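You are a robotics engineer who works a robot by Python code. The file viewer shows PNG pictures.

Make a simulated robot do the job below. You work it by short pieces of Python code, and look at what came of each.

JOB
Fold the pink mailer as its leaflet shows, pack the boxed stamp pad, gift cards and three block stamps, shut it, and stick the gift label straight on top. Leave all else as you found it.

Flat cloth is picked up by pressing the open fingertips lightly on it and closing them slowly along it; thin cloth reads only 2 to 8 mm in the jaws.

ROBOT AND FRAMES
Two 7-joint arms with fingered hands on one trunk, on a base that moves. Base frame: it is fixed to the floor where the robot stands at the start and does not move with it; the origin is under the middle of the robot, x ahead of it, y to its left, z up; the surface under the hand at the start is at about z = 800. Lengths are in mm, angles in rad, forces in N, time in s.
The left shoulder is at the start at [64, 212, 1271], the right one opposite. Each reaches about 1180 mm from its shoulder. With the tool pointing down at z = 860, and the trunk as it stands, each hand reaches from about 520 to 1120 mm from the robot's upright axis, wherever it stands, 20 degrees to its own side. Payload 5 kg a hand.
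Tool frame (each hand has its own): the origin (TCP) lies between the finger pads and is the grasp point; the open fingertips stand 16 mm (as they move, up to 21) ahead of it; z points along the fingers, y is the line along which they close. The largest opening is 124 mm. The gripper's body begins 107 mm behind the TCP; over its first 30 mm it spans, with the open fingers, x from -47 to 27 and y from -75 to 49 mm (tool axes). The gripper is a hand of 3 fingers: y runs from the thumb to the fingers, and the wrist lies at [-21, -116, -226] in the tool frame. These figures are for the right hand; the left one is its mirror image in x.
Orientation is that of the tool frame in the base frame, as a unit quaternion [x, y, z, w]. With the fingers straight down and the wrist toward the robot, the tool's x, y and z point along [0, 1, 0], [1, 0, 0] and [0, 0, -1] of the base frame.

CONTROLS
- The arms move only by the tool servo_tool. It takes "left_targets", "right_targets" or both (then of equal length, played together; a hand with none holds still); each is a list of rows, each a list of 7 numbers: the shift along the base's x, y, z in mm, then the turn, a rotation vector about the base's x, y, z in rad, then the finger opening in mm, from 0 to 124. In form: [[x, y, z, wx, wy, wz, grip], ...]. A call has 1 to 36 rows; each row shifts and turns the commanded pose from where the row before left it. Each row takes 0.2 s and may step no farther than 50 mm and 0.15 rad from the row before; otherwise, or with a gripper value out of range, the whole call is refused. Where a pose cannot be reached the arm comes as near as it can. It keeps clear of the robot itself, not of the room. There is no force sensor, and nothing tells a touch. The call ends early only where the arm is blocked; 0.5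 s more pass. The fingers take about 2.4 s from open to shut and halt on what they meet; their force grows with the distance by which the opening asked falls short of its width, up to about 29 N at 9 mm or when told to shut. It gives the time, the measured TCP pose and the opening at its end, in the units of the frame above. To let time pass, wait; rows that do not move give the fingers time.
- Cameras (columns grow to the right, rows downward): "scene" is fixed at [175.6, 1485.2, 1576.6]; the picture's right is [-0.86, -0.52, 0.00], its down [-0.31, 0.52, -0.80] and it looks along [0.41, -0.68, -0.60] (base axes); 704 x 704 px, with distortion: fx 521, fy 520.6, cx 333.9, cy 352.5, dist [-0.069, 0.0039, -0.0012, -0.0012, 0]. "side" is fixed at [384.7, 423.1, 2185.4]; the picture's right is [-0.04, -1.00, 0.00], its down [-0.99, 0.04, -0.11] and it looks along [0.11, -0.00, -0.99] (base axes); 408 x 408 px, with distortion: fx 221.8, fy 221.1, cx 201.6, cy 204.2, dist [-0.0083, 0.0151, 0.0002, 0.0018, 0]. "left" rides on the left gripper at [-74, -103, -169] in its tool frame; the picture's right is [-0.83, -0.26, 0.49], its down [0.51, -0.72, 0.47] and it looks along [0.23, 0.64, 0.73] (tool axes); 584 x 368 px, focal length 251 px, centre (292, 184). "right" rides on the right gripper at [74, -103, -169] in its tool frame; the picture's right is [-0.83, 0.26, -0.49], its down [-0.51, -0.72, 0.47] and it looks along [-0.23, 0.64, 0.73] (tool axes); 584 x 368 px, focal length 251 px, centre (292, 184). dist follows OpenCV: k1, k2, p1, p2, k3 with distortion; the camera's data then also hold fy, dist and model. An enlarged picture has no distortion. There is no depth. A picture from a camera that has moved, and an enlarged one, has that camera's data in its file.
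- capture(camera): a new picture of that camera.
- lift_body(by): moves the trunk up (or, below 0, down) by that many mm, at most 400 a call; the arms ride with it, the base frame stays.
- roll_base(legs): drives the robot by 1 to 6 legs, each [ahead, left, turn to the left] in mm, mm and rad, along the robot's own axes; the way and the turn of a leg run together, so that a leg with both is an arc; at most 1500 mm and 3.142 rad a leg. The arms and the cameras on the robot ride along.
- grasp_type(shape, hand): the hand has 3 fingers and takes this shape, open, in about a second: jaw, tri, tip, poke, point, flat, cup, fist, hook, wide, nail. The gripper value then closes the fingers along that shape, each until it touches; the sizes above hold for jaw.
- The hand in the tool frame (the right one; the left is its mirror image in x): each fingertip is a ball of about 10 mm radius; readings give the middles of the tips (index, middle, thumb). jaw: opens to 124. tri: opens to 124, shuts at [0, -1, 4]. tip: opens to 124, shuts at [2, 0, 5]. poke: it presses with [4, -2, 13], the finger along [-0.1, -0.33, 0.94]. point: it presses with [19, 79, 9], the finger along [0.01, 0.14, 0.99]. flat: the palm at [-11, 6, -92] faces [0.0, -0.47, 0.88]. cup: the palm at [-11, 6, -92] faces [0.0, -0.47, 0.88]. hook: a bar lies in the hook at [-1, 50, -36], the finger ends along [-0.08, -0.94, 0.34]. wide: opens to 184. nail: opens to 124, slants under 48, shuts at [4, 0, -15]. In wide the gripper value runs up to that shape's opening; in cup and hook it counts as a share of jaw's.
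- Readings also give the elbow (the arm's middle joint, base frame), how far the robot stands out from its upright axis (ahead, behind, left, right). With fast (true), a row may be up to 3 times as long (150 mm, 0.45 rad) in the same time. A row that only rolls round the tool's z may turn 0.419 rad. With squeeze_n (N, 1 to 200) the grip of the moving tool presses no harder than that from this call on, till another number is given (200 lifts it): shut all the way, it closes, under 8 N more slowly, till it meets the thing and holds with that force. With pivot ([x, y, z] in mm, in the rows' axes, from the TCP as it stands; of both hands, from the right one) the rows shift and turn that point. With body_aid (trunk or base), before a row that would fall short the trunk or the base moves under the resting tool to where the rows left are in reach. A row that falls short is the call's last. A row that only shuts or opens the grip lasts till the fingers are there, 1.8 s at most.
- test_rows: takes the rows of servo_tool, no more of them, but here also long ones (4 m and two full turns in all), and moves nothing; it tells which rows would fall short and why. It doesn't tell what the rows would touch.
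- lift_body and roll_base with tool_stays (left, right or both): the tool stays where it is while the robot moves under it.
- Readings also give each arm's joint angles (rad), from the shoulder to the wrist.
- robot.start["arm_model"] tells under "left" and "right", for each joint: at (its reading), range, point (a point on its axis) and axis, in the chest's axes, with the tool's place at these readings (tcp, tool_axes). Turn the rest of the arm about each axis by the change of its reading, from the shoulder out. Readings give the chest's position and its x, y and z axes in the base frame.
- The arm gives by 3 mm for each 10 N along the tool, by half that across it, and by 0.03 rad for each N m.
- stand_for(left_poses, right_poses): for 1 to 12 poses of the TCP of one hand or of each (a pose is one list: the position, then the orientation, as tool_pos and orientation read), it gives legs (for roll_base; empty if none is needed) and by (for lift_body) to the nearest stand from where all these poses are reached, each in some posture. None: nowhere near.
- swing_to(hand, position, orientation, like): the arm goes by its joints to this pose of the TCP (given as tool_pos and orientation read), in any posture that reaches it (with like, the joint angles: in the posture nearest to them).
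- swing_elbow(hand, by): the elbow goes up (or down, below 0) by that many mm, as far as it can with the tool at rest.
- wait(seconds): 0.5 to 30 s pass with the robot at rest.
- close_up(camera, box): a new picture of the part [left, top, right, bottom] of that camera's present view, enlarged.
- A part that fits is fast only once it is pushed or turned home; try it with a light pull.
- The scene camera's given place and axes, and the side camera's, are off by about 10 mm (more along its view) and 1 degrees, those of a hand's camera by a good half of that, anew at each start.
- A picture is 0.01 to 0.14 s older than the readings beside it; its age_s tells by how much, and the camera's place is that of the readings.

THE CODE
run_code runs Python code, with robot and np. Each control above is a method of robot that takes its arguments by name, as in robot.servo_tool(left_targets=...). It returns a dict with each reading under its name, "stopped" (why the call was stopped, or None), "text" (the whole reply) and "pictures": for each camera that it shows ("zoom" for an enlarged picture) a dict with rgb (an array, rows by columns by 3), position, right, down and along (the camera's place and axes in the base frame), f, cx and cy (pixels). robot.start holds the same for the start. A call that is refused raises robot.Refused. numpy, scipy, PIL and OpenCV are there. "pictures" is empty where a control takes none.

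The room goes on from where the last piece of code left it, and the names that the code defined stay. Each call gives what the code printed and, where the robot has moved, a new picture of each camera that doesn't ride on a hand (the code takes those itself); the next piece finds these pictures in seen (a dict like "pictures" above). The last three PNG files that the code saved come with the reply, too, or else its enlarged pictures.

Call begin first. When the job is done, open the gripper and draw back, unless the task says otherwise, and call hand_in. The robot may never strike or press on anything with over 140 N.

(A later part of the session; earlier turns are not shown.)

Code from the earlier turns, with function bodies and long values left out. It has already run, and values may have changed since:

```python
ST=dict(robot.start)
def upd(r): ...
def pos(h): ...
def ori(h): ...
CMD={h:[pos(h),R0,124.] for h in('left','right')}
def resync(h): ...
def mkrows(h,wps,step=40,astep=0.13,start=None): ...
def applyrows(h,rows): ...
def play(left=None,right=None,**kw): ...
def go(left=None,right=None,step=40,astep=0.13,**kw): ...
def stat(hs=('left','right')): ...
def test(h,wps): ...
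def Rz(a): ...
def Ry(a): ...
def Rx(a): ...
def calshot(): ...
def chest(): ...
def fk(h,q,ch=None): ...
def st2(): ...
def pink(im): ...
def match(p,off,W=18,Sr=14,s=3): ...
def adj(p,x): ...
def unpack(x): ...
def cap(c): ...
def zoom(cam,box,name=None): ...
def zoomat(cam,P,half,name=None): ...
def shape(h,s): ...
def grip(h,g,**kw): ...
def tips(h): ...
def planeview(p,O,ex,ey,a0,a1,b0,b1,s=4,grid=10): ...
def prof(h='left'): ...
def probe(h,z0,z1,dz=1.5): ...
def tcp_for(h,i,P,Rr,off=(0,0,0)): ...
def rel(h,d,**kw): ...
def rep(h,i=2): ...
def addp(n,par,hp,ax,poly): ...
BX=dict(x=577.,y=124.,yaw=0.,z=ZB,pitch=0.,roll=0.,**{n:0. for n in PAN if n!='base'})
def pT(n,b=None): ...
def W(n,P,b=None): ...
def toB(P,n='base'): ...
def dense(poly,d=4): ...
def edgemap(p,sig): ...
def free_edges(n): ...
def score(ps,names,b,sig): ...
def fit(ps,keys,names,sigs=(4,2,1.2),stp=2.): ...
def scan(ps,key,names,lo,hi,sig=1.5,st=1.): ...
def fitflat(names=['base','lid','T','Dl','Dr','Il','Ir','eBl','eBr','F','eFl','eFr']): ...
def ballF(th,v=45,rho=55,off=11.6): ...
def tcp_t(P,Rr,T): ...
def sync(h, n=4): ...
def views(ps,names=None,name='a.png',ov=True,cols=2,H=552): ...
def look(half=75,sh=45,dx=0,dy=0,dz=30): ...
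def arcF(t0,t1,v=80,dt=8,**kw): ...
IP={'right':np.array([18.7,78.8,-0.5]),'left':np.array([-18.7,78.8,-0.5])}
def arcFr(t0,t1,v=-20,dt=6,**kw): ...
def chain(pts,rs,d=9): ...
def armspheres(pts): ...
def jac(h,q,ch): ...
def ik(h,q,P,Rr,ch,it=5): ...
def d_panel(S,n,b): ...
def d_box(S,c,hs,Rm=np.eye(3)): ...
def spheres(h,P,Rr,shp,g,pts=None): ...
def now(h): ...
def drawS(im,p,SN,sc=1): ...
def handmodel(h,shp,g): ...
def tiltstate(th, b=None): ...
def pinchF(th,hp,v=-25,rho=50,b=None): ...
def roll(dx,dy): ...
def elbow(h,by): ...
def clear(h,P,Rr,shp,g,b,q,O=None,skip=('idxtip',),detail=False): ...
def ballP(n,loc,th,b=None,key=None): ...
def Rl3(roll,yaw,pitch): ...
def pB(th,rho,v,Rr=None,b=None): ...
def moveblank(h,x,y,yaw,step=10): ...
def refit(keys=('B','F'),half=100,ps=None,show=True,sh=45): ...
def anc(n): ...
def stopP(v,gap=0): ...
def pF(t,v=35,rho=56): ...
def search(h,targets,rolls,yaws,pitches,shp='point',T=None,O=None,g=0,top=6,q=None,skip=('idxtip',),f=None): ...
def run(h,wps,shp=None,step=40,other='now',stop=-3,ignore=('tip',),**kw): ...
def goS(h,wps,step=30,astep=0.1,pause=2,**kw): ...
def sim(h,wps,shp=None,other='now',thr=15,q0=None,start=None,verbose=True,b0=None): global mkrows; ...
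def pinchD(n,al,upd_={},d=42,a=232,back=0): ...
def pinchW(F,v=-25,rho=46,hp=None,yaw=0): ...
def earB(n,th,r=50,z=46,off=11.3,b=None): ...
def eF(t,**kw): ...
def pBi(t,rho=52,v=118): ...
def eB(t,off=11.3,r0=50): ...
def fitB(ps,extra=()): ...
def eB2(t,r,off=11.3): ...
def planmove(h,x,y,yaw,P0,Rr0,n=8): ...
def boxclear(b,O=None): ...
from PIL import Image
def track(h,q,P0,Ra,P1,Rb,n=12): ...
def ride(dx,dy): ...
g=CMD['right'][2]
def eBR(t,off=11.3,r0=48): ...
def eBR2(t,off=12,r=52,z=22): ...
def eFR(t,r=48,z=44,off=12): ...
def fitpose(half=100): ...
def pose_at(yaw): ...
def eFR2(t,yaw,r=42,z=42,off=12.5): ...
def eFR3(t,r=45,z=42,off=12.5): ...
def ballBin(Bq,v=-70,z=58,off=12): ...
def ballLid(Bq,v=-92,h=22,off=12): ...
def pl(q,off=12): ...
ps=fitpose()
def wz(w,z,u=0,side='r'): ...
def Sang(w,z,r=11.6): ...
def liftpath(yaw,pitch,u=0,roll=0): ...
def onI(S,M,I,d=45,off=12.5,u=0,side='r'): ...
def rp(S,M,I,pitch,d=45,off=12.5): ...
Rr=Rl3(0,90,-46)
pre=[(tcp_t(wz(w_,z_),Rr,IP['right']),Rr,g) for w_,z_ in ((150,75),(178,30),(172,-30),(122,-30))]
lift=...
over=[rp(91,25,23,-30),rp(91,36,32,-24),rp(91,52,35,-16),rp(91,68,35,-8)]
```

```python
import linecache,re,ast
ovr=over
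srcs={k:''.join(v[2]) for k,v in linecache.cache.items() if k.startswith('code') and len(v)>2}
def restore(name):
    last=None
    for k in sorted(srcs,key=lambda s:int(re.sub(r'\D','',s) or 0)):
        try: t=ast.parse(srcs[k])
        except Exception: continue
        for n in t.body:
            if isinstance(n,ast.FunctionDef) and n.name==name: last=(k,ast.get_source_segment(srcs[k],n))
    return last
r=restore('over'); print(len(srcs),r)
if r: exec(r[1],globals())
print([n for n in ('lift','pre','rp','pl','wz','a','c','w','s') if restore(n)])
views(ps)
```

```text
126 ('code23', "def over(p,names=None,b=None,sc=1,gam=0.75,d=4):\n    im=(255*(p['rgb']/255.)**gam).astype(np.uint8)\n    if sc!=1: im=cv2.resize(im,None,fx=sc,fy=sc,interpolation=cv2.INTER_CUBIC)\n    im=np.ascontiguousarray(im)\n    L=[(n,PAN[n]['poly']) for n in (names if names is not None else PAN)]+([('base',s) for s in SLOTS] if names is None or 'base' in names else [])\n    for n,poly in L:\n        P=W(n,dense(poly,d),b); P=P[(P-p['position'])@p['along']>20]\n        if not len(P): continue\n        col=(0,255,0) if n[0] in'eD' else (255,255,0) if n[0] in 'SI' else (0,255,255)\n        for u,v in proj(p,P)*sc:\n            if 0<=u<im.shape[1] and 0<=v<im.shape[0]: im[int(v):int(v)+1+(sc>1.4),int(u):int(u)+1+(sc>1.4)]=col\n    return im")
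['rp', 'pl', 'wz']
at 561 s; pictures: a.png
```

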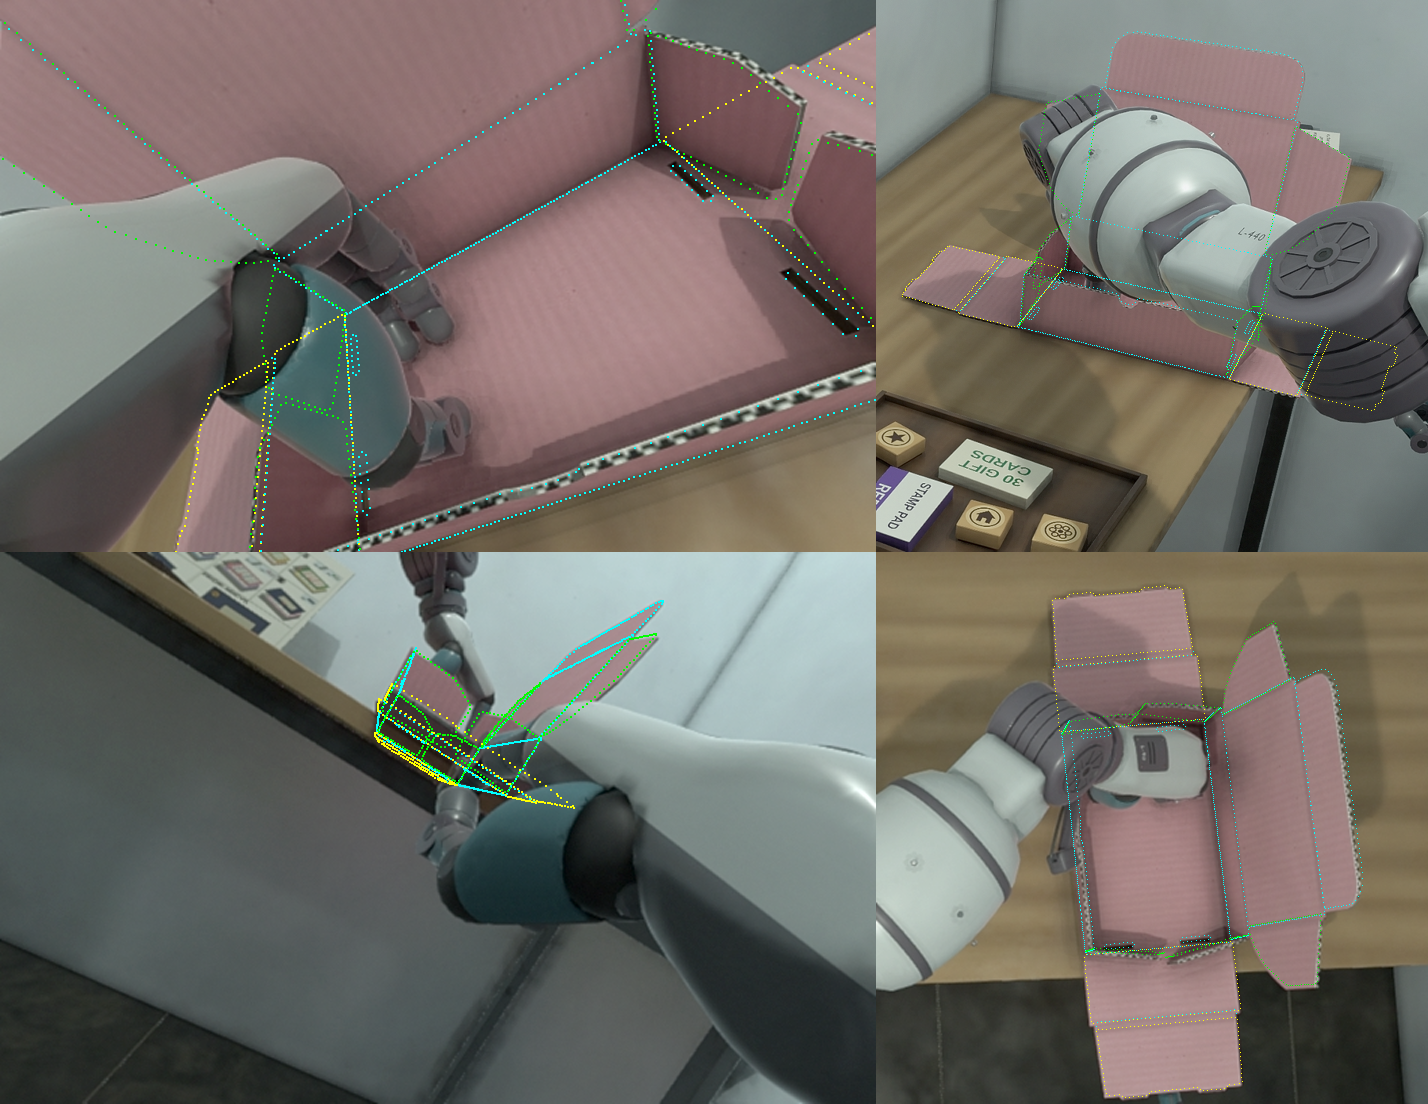

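```python
go(right=[x[:3] for x in lift[:6]],step=8); rep('right',0)
def fitside(ps,side='r',pose=True):
    o='l' if side=='r' else 'r'
    if pose: fit(ps,['x','y','yaw'],['base','I'+o,'S'+o,'F'],sigs=(3,2,1.2))
    fit(ps,['S'+side,'M'+side,'I'+side],['S'+side,'M'+side,'I'+side],sigs=(4,2,1.2),stp=4)
BX.update(Sr=50,Mr=14,Ir=14)
ps=look(half=100,dz=50); fitside(ps); views(ps); print(toB(tips('right')[0],'Ir'))
```

```text
[306.  122.8 848.5] err [0.3 1.  0.8] tip [361.5 144.8 904.4] [18.7, 78.6, -1.8]
{'x': np.float64(544.6), 'y': np.float64(157.2), 'yaw': np.float64(-88.1)} score 1.98
{'Sr': np.float64(54.2), 'Mr': np.float64(35.2), 'Ir': np.float64(-21.7)} score 1.346
[   6.31933564 -237.80563248  -11.3316592 ]
at 566 s; pictures: scene, side, a.png
```

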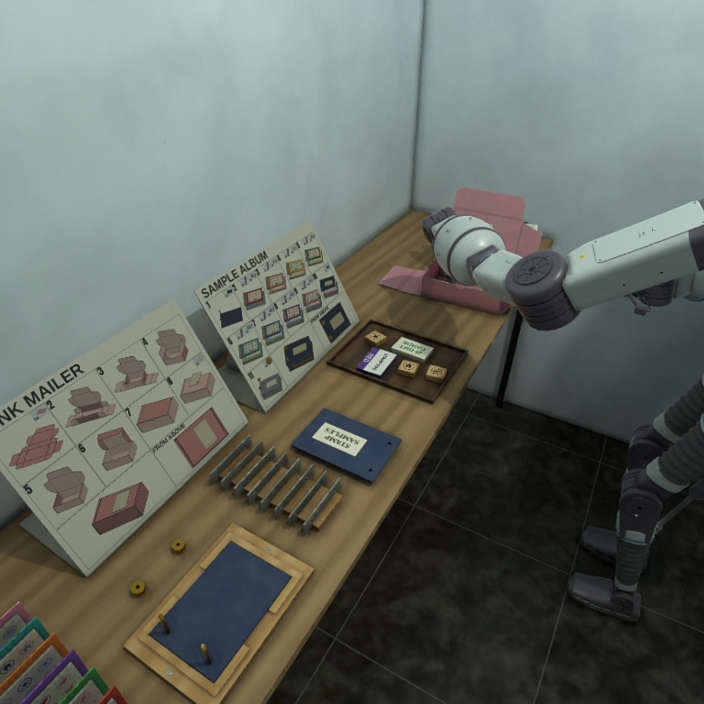

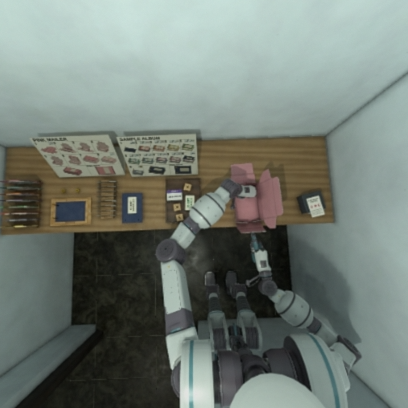

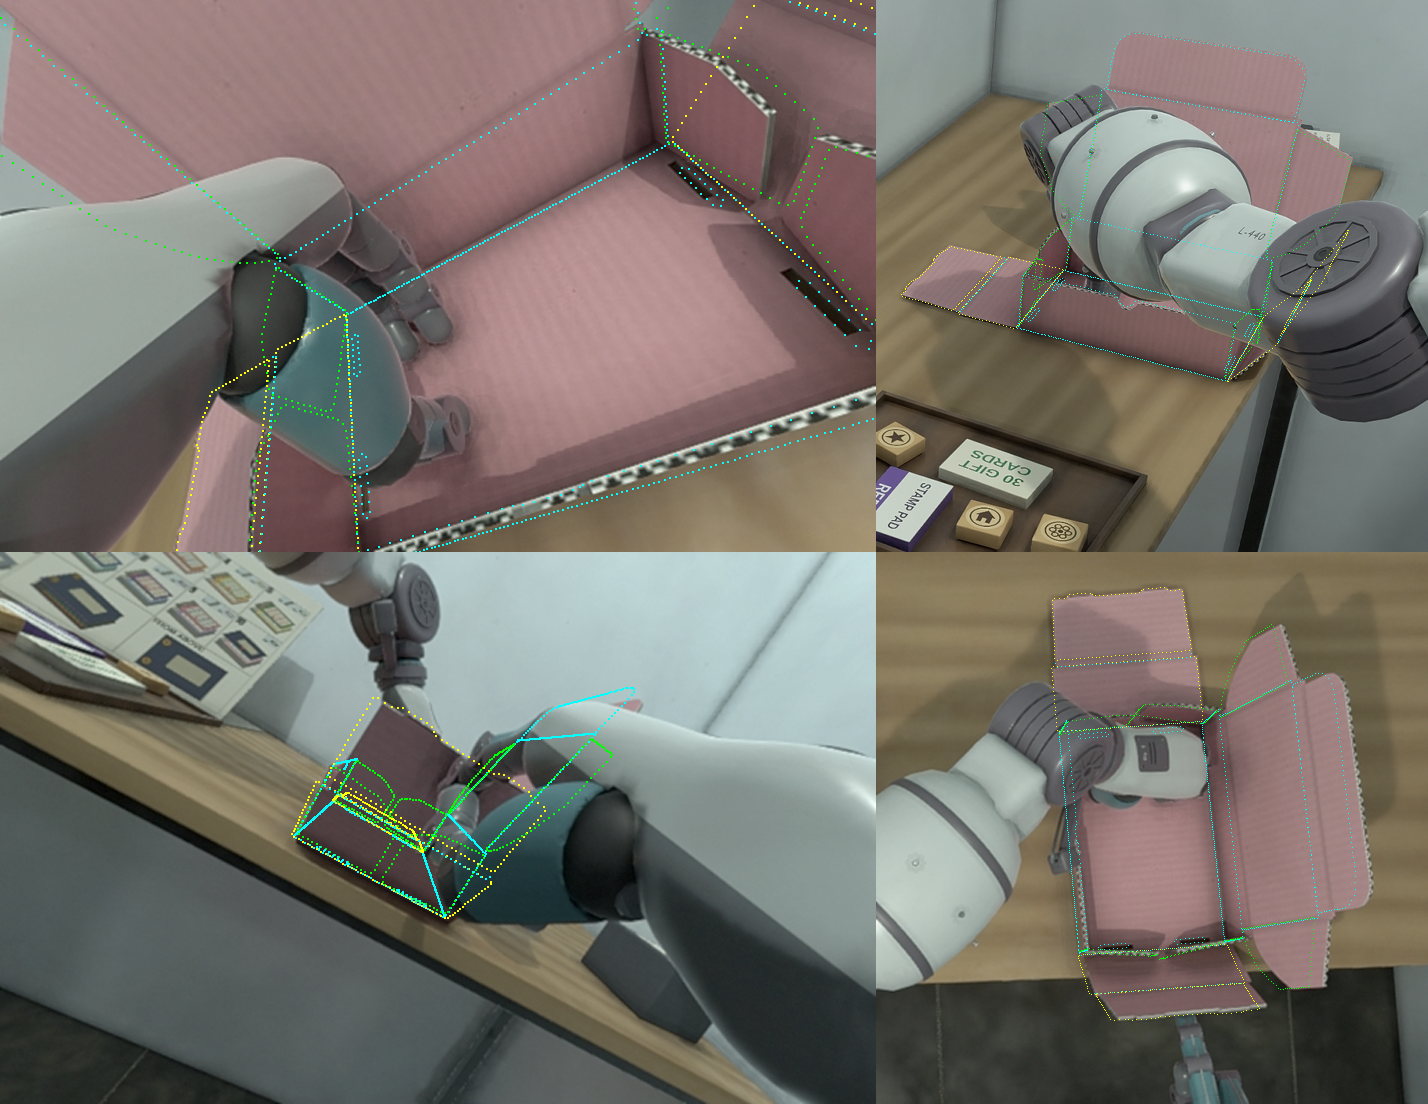

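```python
BX.update(x=545.8,y=152.8,yaw=-87.2)
go(right=[x[:3] for x in lift[6:]],step=8); rep('right',0)
BX.update(Sr=90,Mr=14,Ir=14,eFr=89,eBr=89)
def fitpose2(ps,o='l'): fit(ps,['x','y','yaw'],['base','I'+o,'S'+o],sigs=(3,2,1.2))
def fitSI(ps,side='r',ratio=None):
    fit(ps,['S'+side,'I'+side],['S'+side,'M'+side,'I'+side],sigs=(4,2,1.2),stp=4)
ps=look(half=100,dz=50); fitpose2(ps); scan(ps,'F',['F','eFl'],75,100); fit(ps,['B','lid'],['lid','T','Dl','Dr']); fitSI(ps); views(ps); print(toB(tips('right')[0],'Ir'))
```

```text
[380.7 126.4 878.6] err [0.7 1.4 0.6] tip [444.6 149.1 923.1] [18.1, 77.8, 0.1]
{'x': np.float64(544.3), 'y': np.float64(152.8), 'yaw': np.float64(-87.1)} score 1.769
F 85.0 [(85.0, 1.77), (82.0, 1.55), (92.0, 1.13)]
{'B': np.float64(88.7), 'lid': np.float64(-12.3)} score 1.706
{'Sr': np.float64(92.8), 'Ir': np.float64(10.6)} score 1.441
[  -1.33890122 -235.50583596  -12.29897903]
at 568 s; pictures: scene, side, a.png
```

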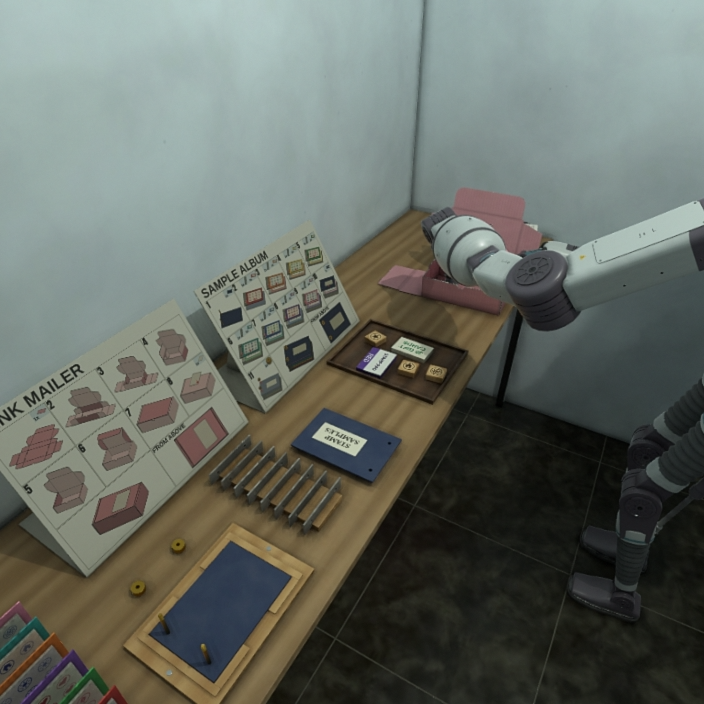

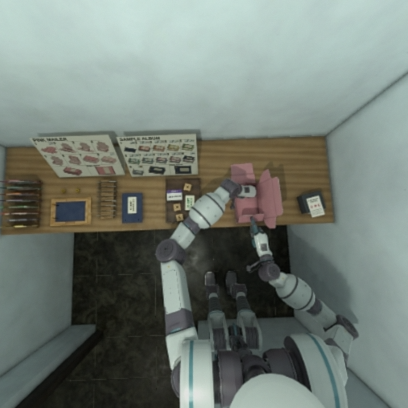

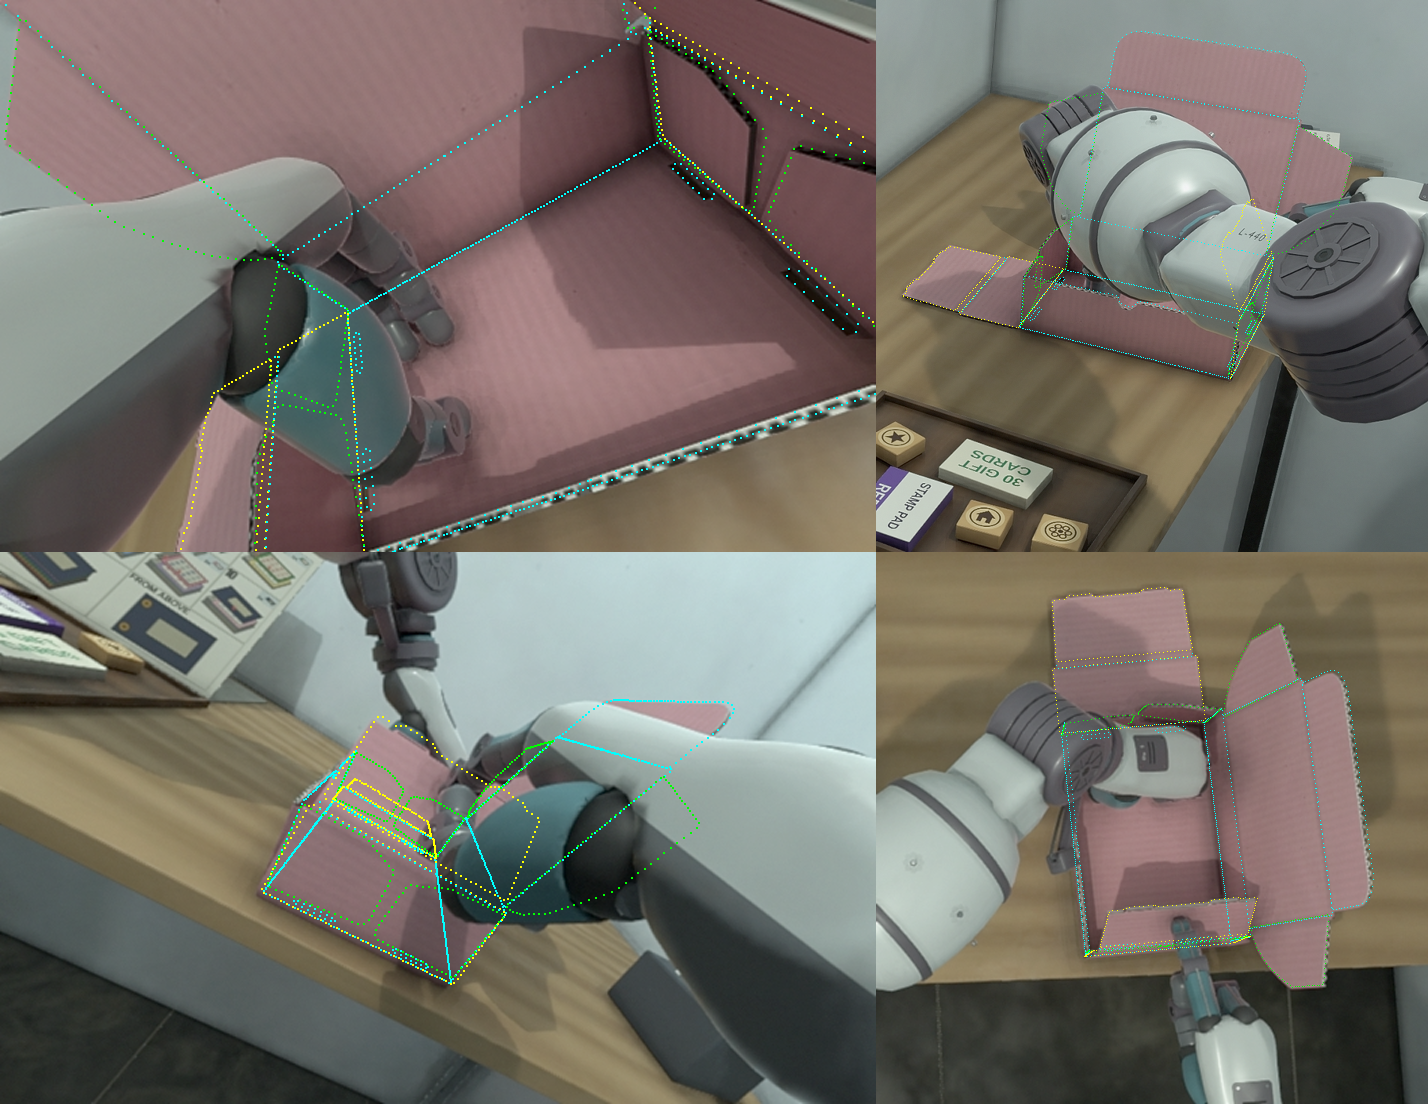

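```python
BX.update(x=545.5)
ovr=[rp(92,25,23,-30),rp(92,36,32,-24),rp(92,52,35,-16)]
go(right=[x[:3] for x in ovr],step=8); rep('right',0)
BX.update(Sr=92,Mr=52,Ir=35)
ps=look(half=100,dz=50); fitpose2(ps); scan(ps,'F',['F','eFl'],75,100); fit(ps,['B','lid'],['lid','T','Dl','Dr']); fit(ps,['Sr','Mr','Ir'],['Sr','Mr','Ir'],sigs=(3,2,1.2),stp=4); views(ps); print(toB(tips('right')[0],'Ir'))
p=zoomat('left',W('Mr',[30,-186,0]),70); Image.fromarray(p['rgb']).save('b.png')
```

```text
[409.2 127.1 865.8] err [0.4 2.1 0.5] tip [482.1 152.1 889.2] [19.0, 77.1, -1.0]
{'x': np.float64(544.4), 'y': np.float64(154.7), 'yaw': np.float64(-87.3)} score 1.888
F 88.0 [(88.0, 2.21), (94.0, 1.84)]
{'B': np.float64(88.1), 'lid': np.float64(-12.2)} score 1.568
{'Sr': np.float64(90.1), 'Mr': np.float64(49.6), 'Ir': np.float64(33.8)} score 1.809
[  -0.32973017 -238.51614306   -8.64067533]
at 570 s; pictures: scene, side, a.png, b.png
```

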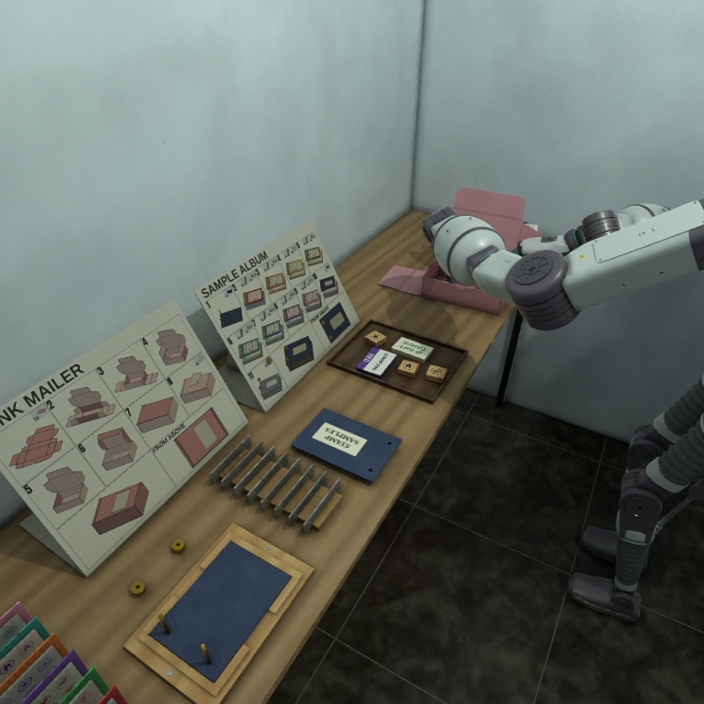

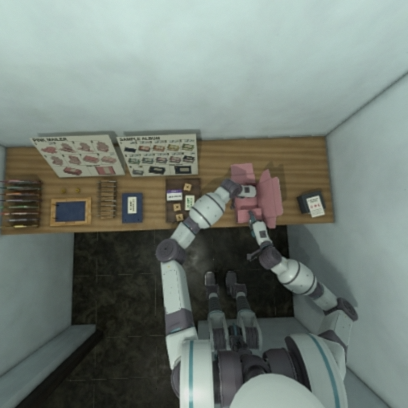

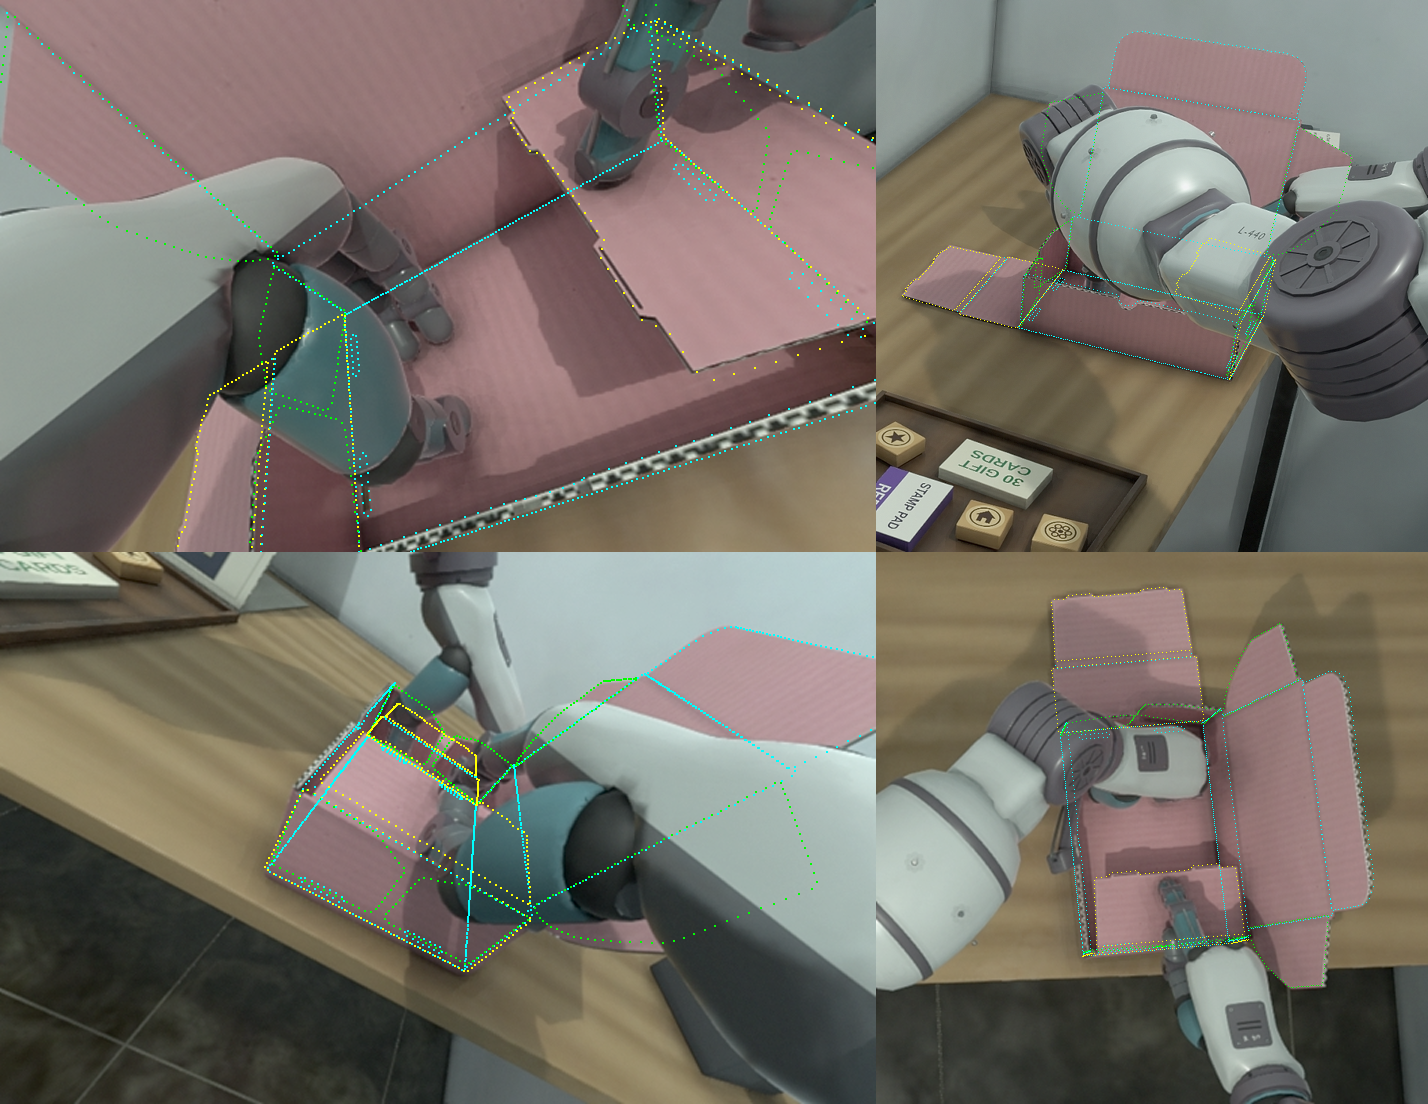

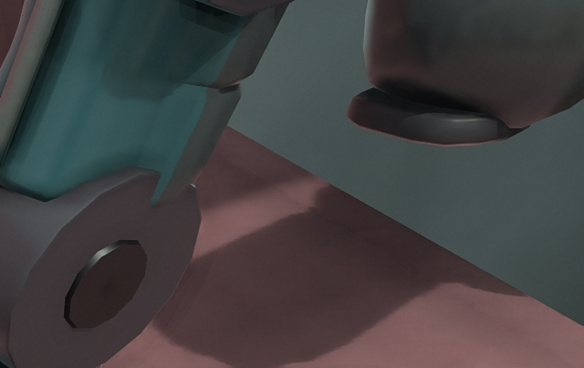

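```python
BX.update(x=545.3,y=153.2,yaw=-87.2,F=85,Sr=91)
o2=[rp(92,64,38,-9,d=47,off=11),rp(92,74,42,-2,d=47,off=11),rp(92,82,48,5,d=48,off=11)]
s=sim('right',o2); print(test('right',[x[:3] for x in o2])[:50])
```

```text
0 elb [ -20 -237 1007] q [ 0.3  0.7 -0.7  2.2  0.  -1.2  0.9]  idxtip/Ir:-2 idx/Ir:13 thtip/Ir:15 thtip/Mr:15
1 elb [   2 -232 1009] q [ 0.4  0.7 -0.7  2.2  0.2 -1.3  0.9]  idxtip/Ir:-1 thtip/Ir:9 thtip/Mr:9 mid/Mr:11 mid/Ir:11 idx/Ir:12 thtip/Sr:13 mid/Sr:13
2 elb [  23 -225 1010] q [ 0.4  0.7 -0.7  2.1  0.3 -1.4  0.8]  idxtip/Ir:-1 thtip/Ir:3 thtip/Mr:3 mid/Mr:5 mid/Ir:6 thtip/Sr:7 mid/Sr:7 th/Sr:11 idx/Ir:11
every row is in reach
right fingertips at the last
at 570 s; pictures: scene, side
```

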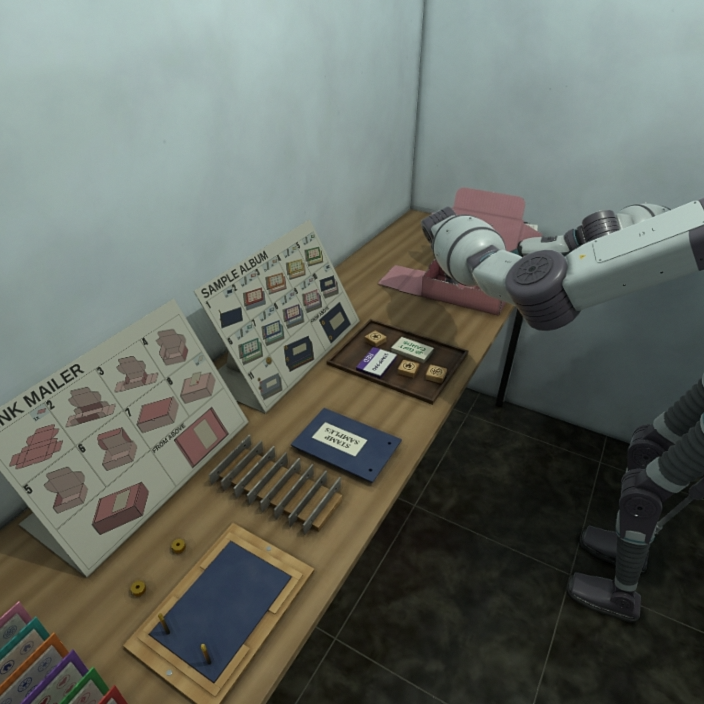

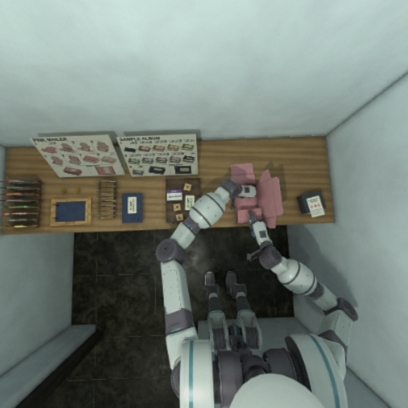

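```python
go(right=[x[:3] for x in o2[:2]],step=6); rep('right',0)
BX.update(Sr=91,Mr=74,Ir=42)
ps=look(half=100,dz=50); fit(ps,['Sr','Mr','Ir'],['Sr','Mr','Ir'],sigs=(3,2,1.2),stp=4); views(ps); print(toB(tips('right')[0],'Ir'))
p=zoomat('right',W('Mr',[-65,-186,0]),45); p2=zoomat('side',W('base',[0,-105,60]),16)
im=Image.new('RGB',(992,408)); im.paste(Image.fromarray(p['rgb']),(0,0)); im.paste(Image.fromarray(p2['rgb']),(584,0)); im.save('b.png')
```

```text
[409.  127.8 856.6] err [1.2 1.1 0.6] tip [488.  150.7 860.7] [18.0, 78.8, -0.3]
{'Sr': np.float64(91.3), 'Mr': np.float64(46.7), 'Ir': np.float64(68.2)} score 1.544
[  -0.26575858 -242.34935876   -9.09001956]
at 571 s; pictures: scene, side, a.png, b.png
```

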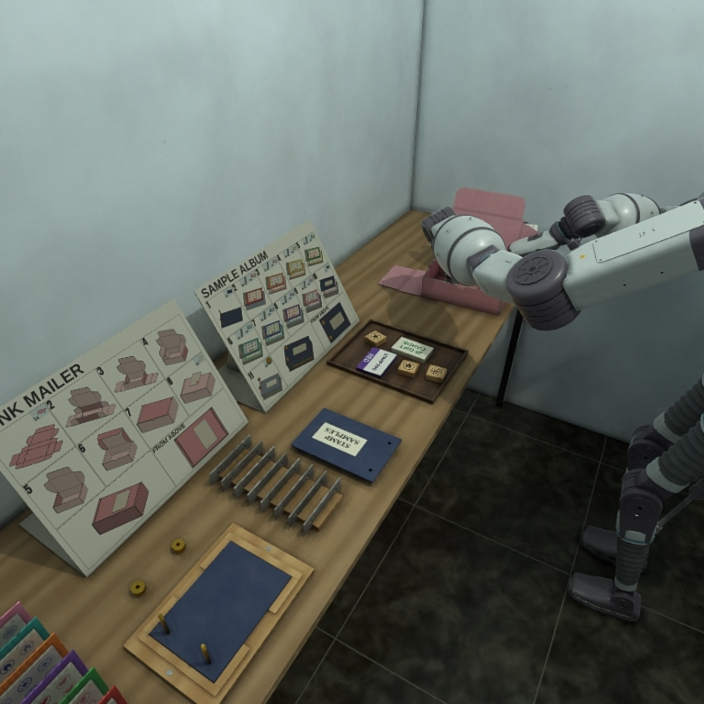

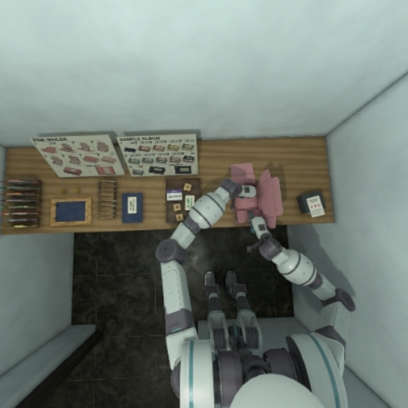

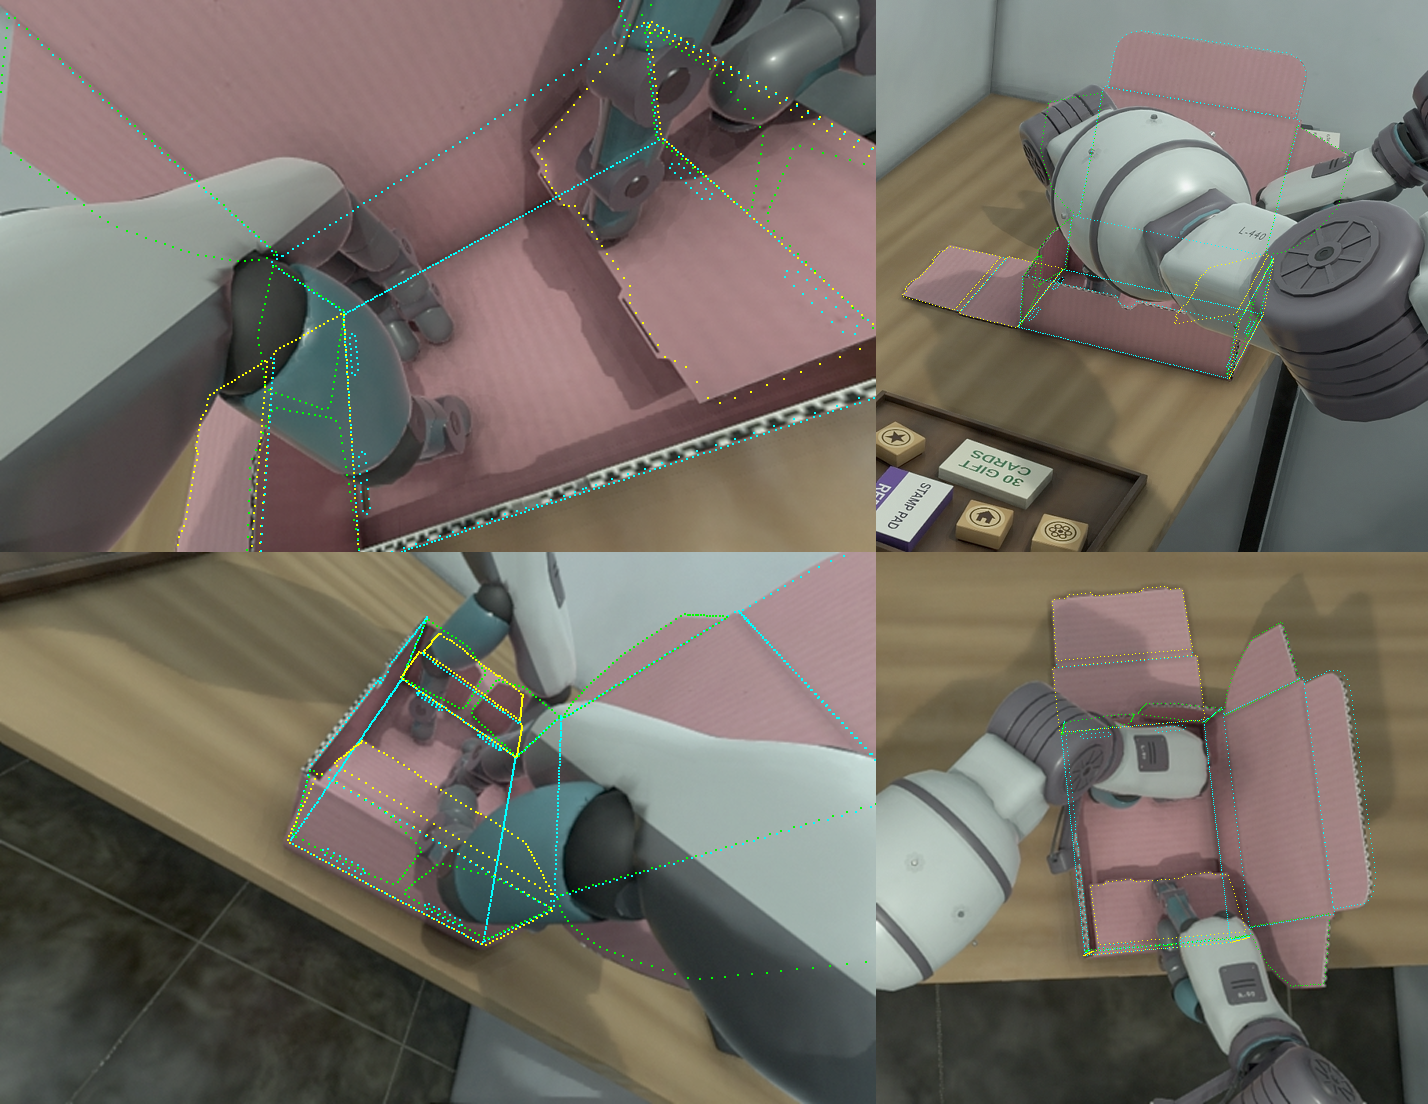

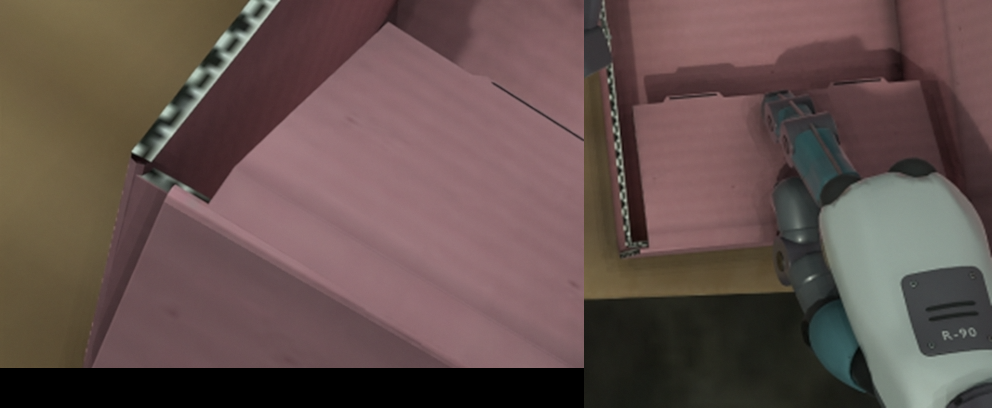

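```python
go(right=[rp(92,70,58,4,d=50,off=11)[:3]],step=6); rep('right',0)
BX.update(Sr=91,Mr=65,Ir=62)
ps=look(half=100,dz=50); fit(ps,['Sr','Mr','Ir'],['Sr','Mr','Ir'],sigs=(3,2,1.2),stp=4); views(ps,name='b.png')
back=[rp(92,60,55,-2,d=48),rp(92,50,48,-10,d=47),rp(88,42,40,-18),rp(78,38,36,-26),rp(66,33,31,-32),rp(54,28,26,-36),rp(46,22,20,-38,off=20)]
s=sim('right',back)
go(right=[x[:3] for x in back],step=8); rep('right',0)
BX.update(Sr=58,Mr=30,Ir=28)
ps=look(half=100,dz=50); fit(ps,['Sr','Mr','Ir'],['Sr','Mr','Ir'],sigs=(6,3,2,1.2),stp=4); views(ps); print(toB(tips('right')[0],'Ir'))
```

```text
[407.6 127.7 854. ] err [0.1 0.2 0.7] tip [485.  149.8 850.3] [18.5, 78.3, -0.5]
{'Sr': np.float64(92.0), 'Mr': np.float64(82.8), 'Ir': np.float64(39.9)} score 1.456
0 elb [   5 -233 1010] q [ 0.4  0.7 -0.7  2.2  0.2 -1.3  0.9]  idxtip/Ir:-2 thtip/Ir:8 thtip/Mr:8 mid/Mr:10 mid/Ir:10 idx/Ir:11 mid/Sr:12 thtip/Sr:13
1 elb [ -21 -239 1008] q [ 0.3  0.7 -0.7  2.2  0.  -1.2  0.9]  idxtip/Ir:1 thtip/Ir:14 thtip/Mr:14 idx/Ir:14
2 elb [ -55 -245 1007] q [ 0.2  0.8 -0.7  2.3 -0.2 -1.1  1. ]  idxtip/Ir:1
3 elb [ -98 -247 1005] q [ 0.1  0.8 -0.7  2.3 -0.4 -1.   1.1]  idxtip/Ir:1
4 elb [-142 -248 1007] q [-0.   0.8 -0.7  2.3 -0.6 -0.9  1.2]  idxtip/Ir:0
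5 elb [-182 -245 1012] q [-0.1  0.7 -0.6  2.3 -0.8 -0.9  1.3]  idxtip/Ir:0
6 elb [-216 -244 1020] q [-0.2  0.7 -0.6  2.3 -1.  -0.9  1.4]  idxtip/Ir:3
[298.1 122.4 853.6] err [1.3 1.  1.4] tip [358.2 145.8 903.4] [19.5, 76.9, -0.7]
{'Sr': np.float64(62.3), 'Mr': np.float64(92.4), 'Ir': np.float64(-22.5)} score 1.595
[  -1.72585827 -186.42247562  -60.36748423]
at 577 s; pictures: scene, side, b.png, a.png
```

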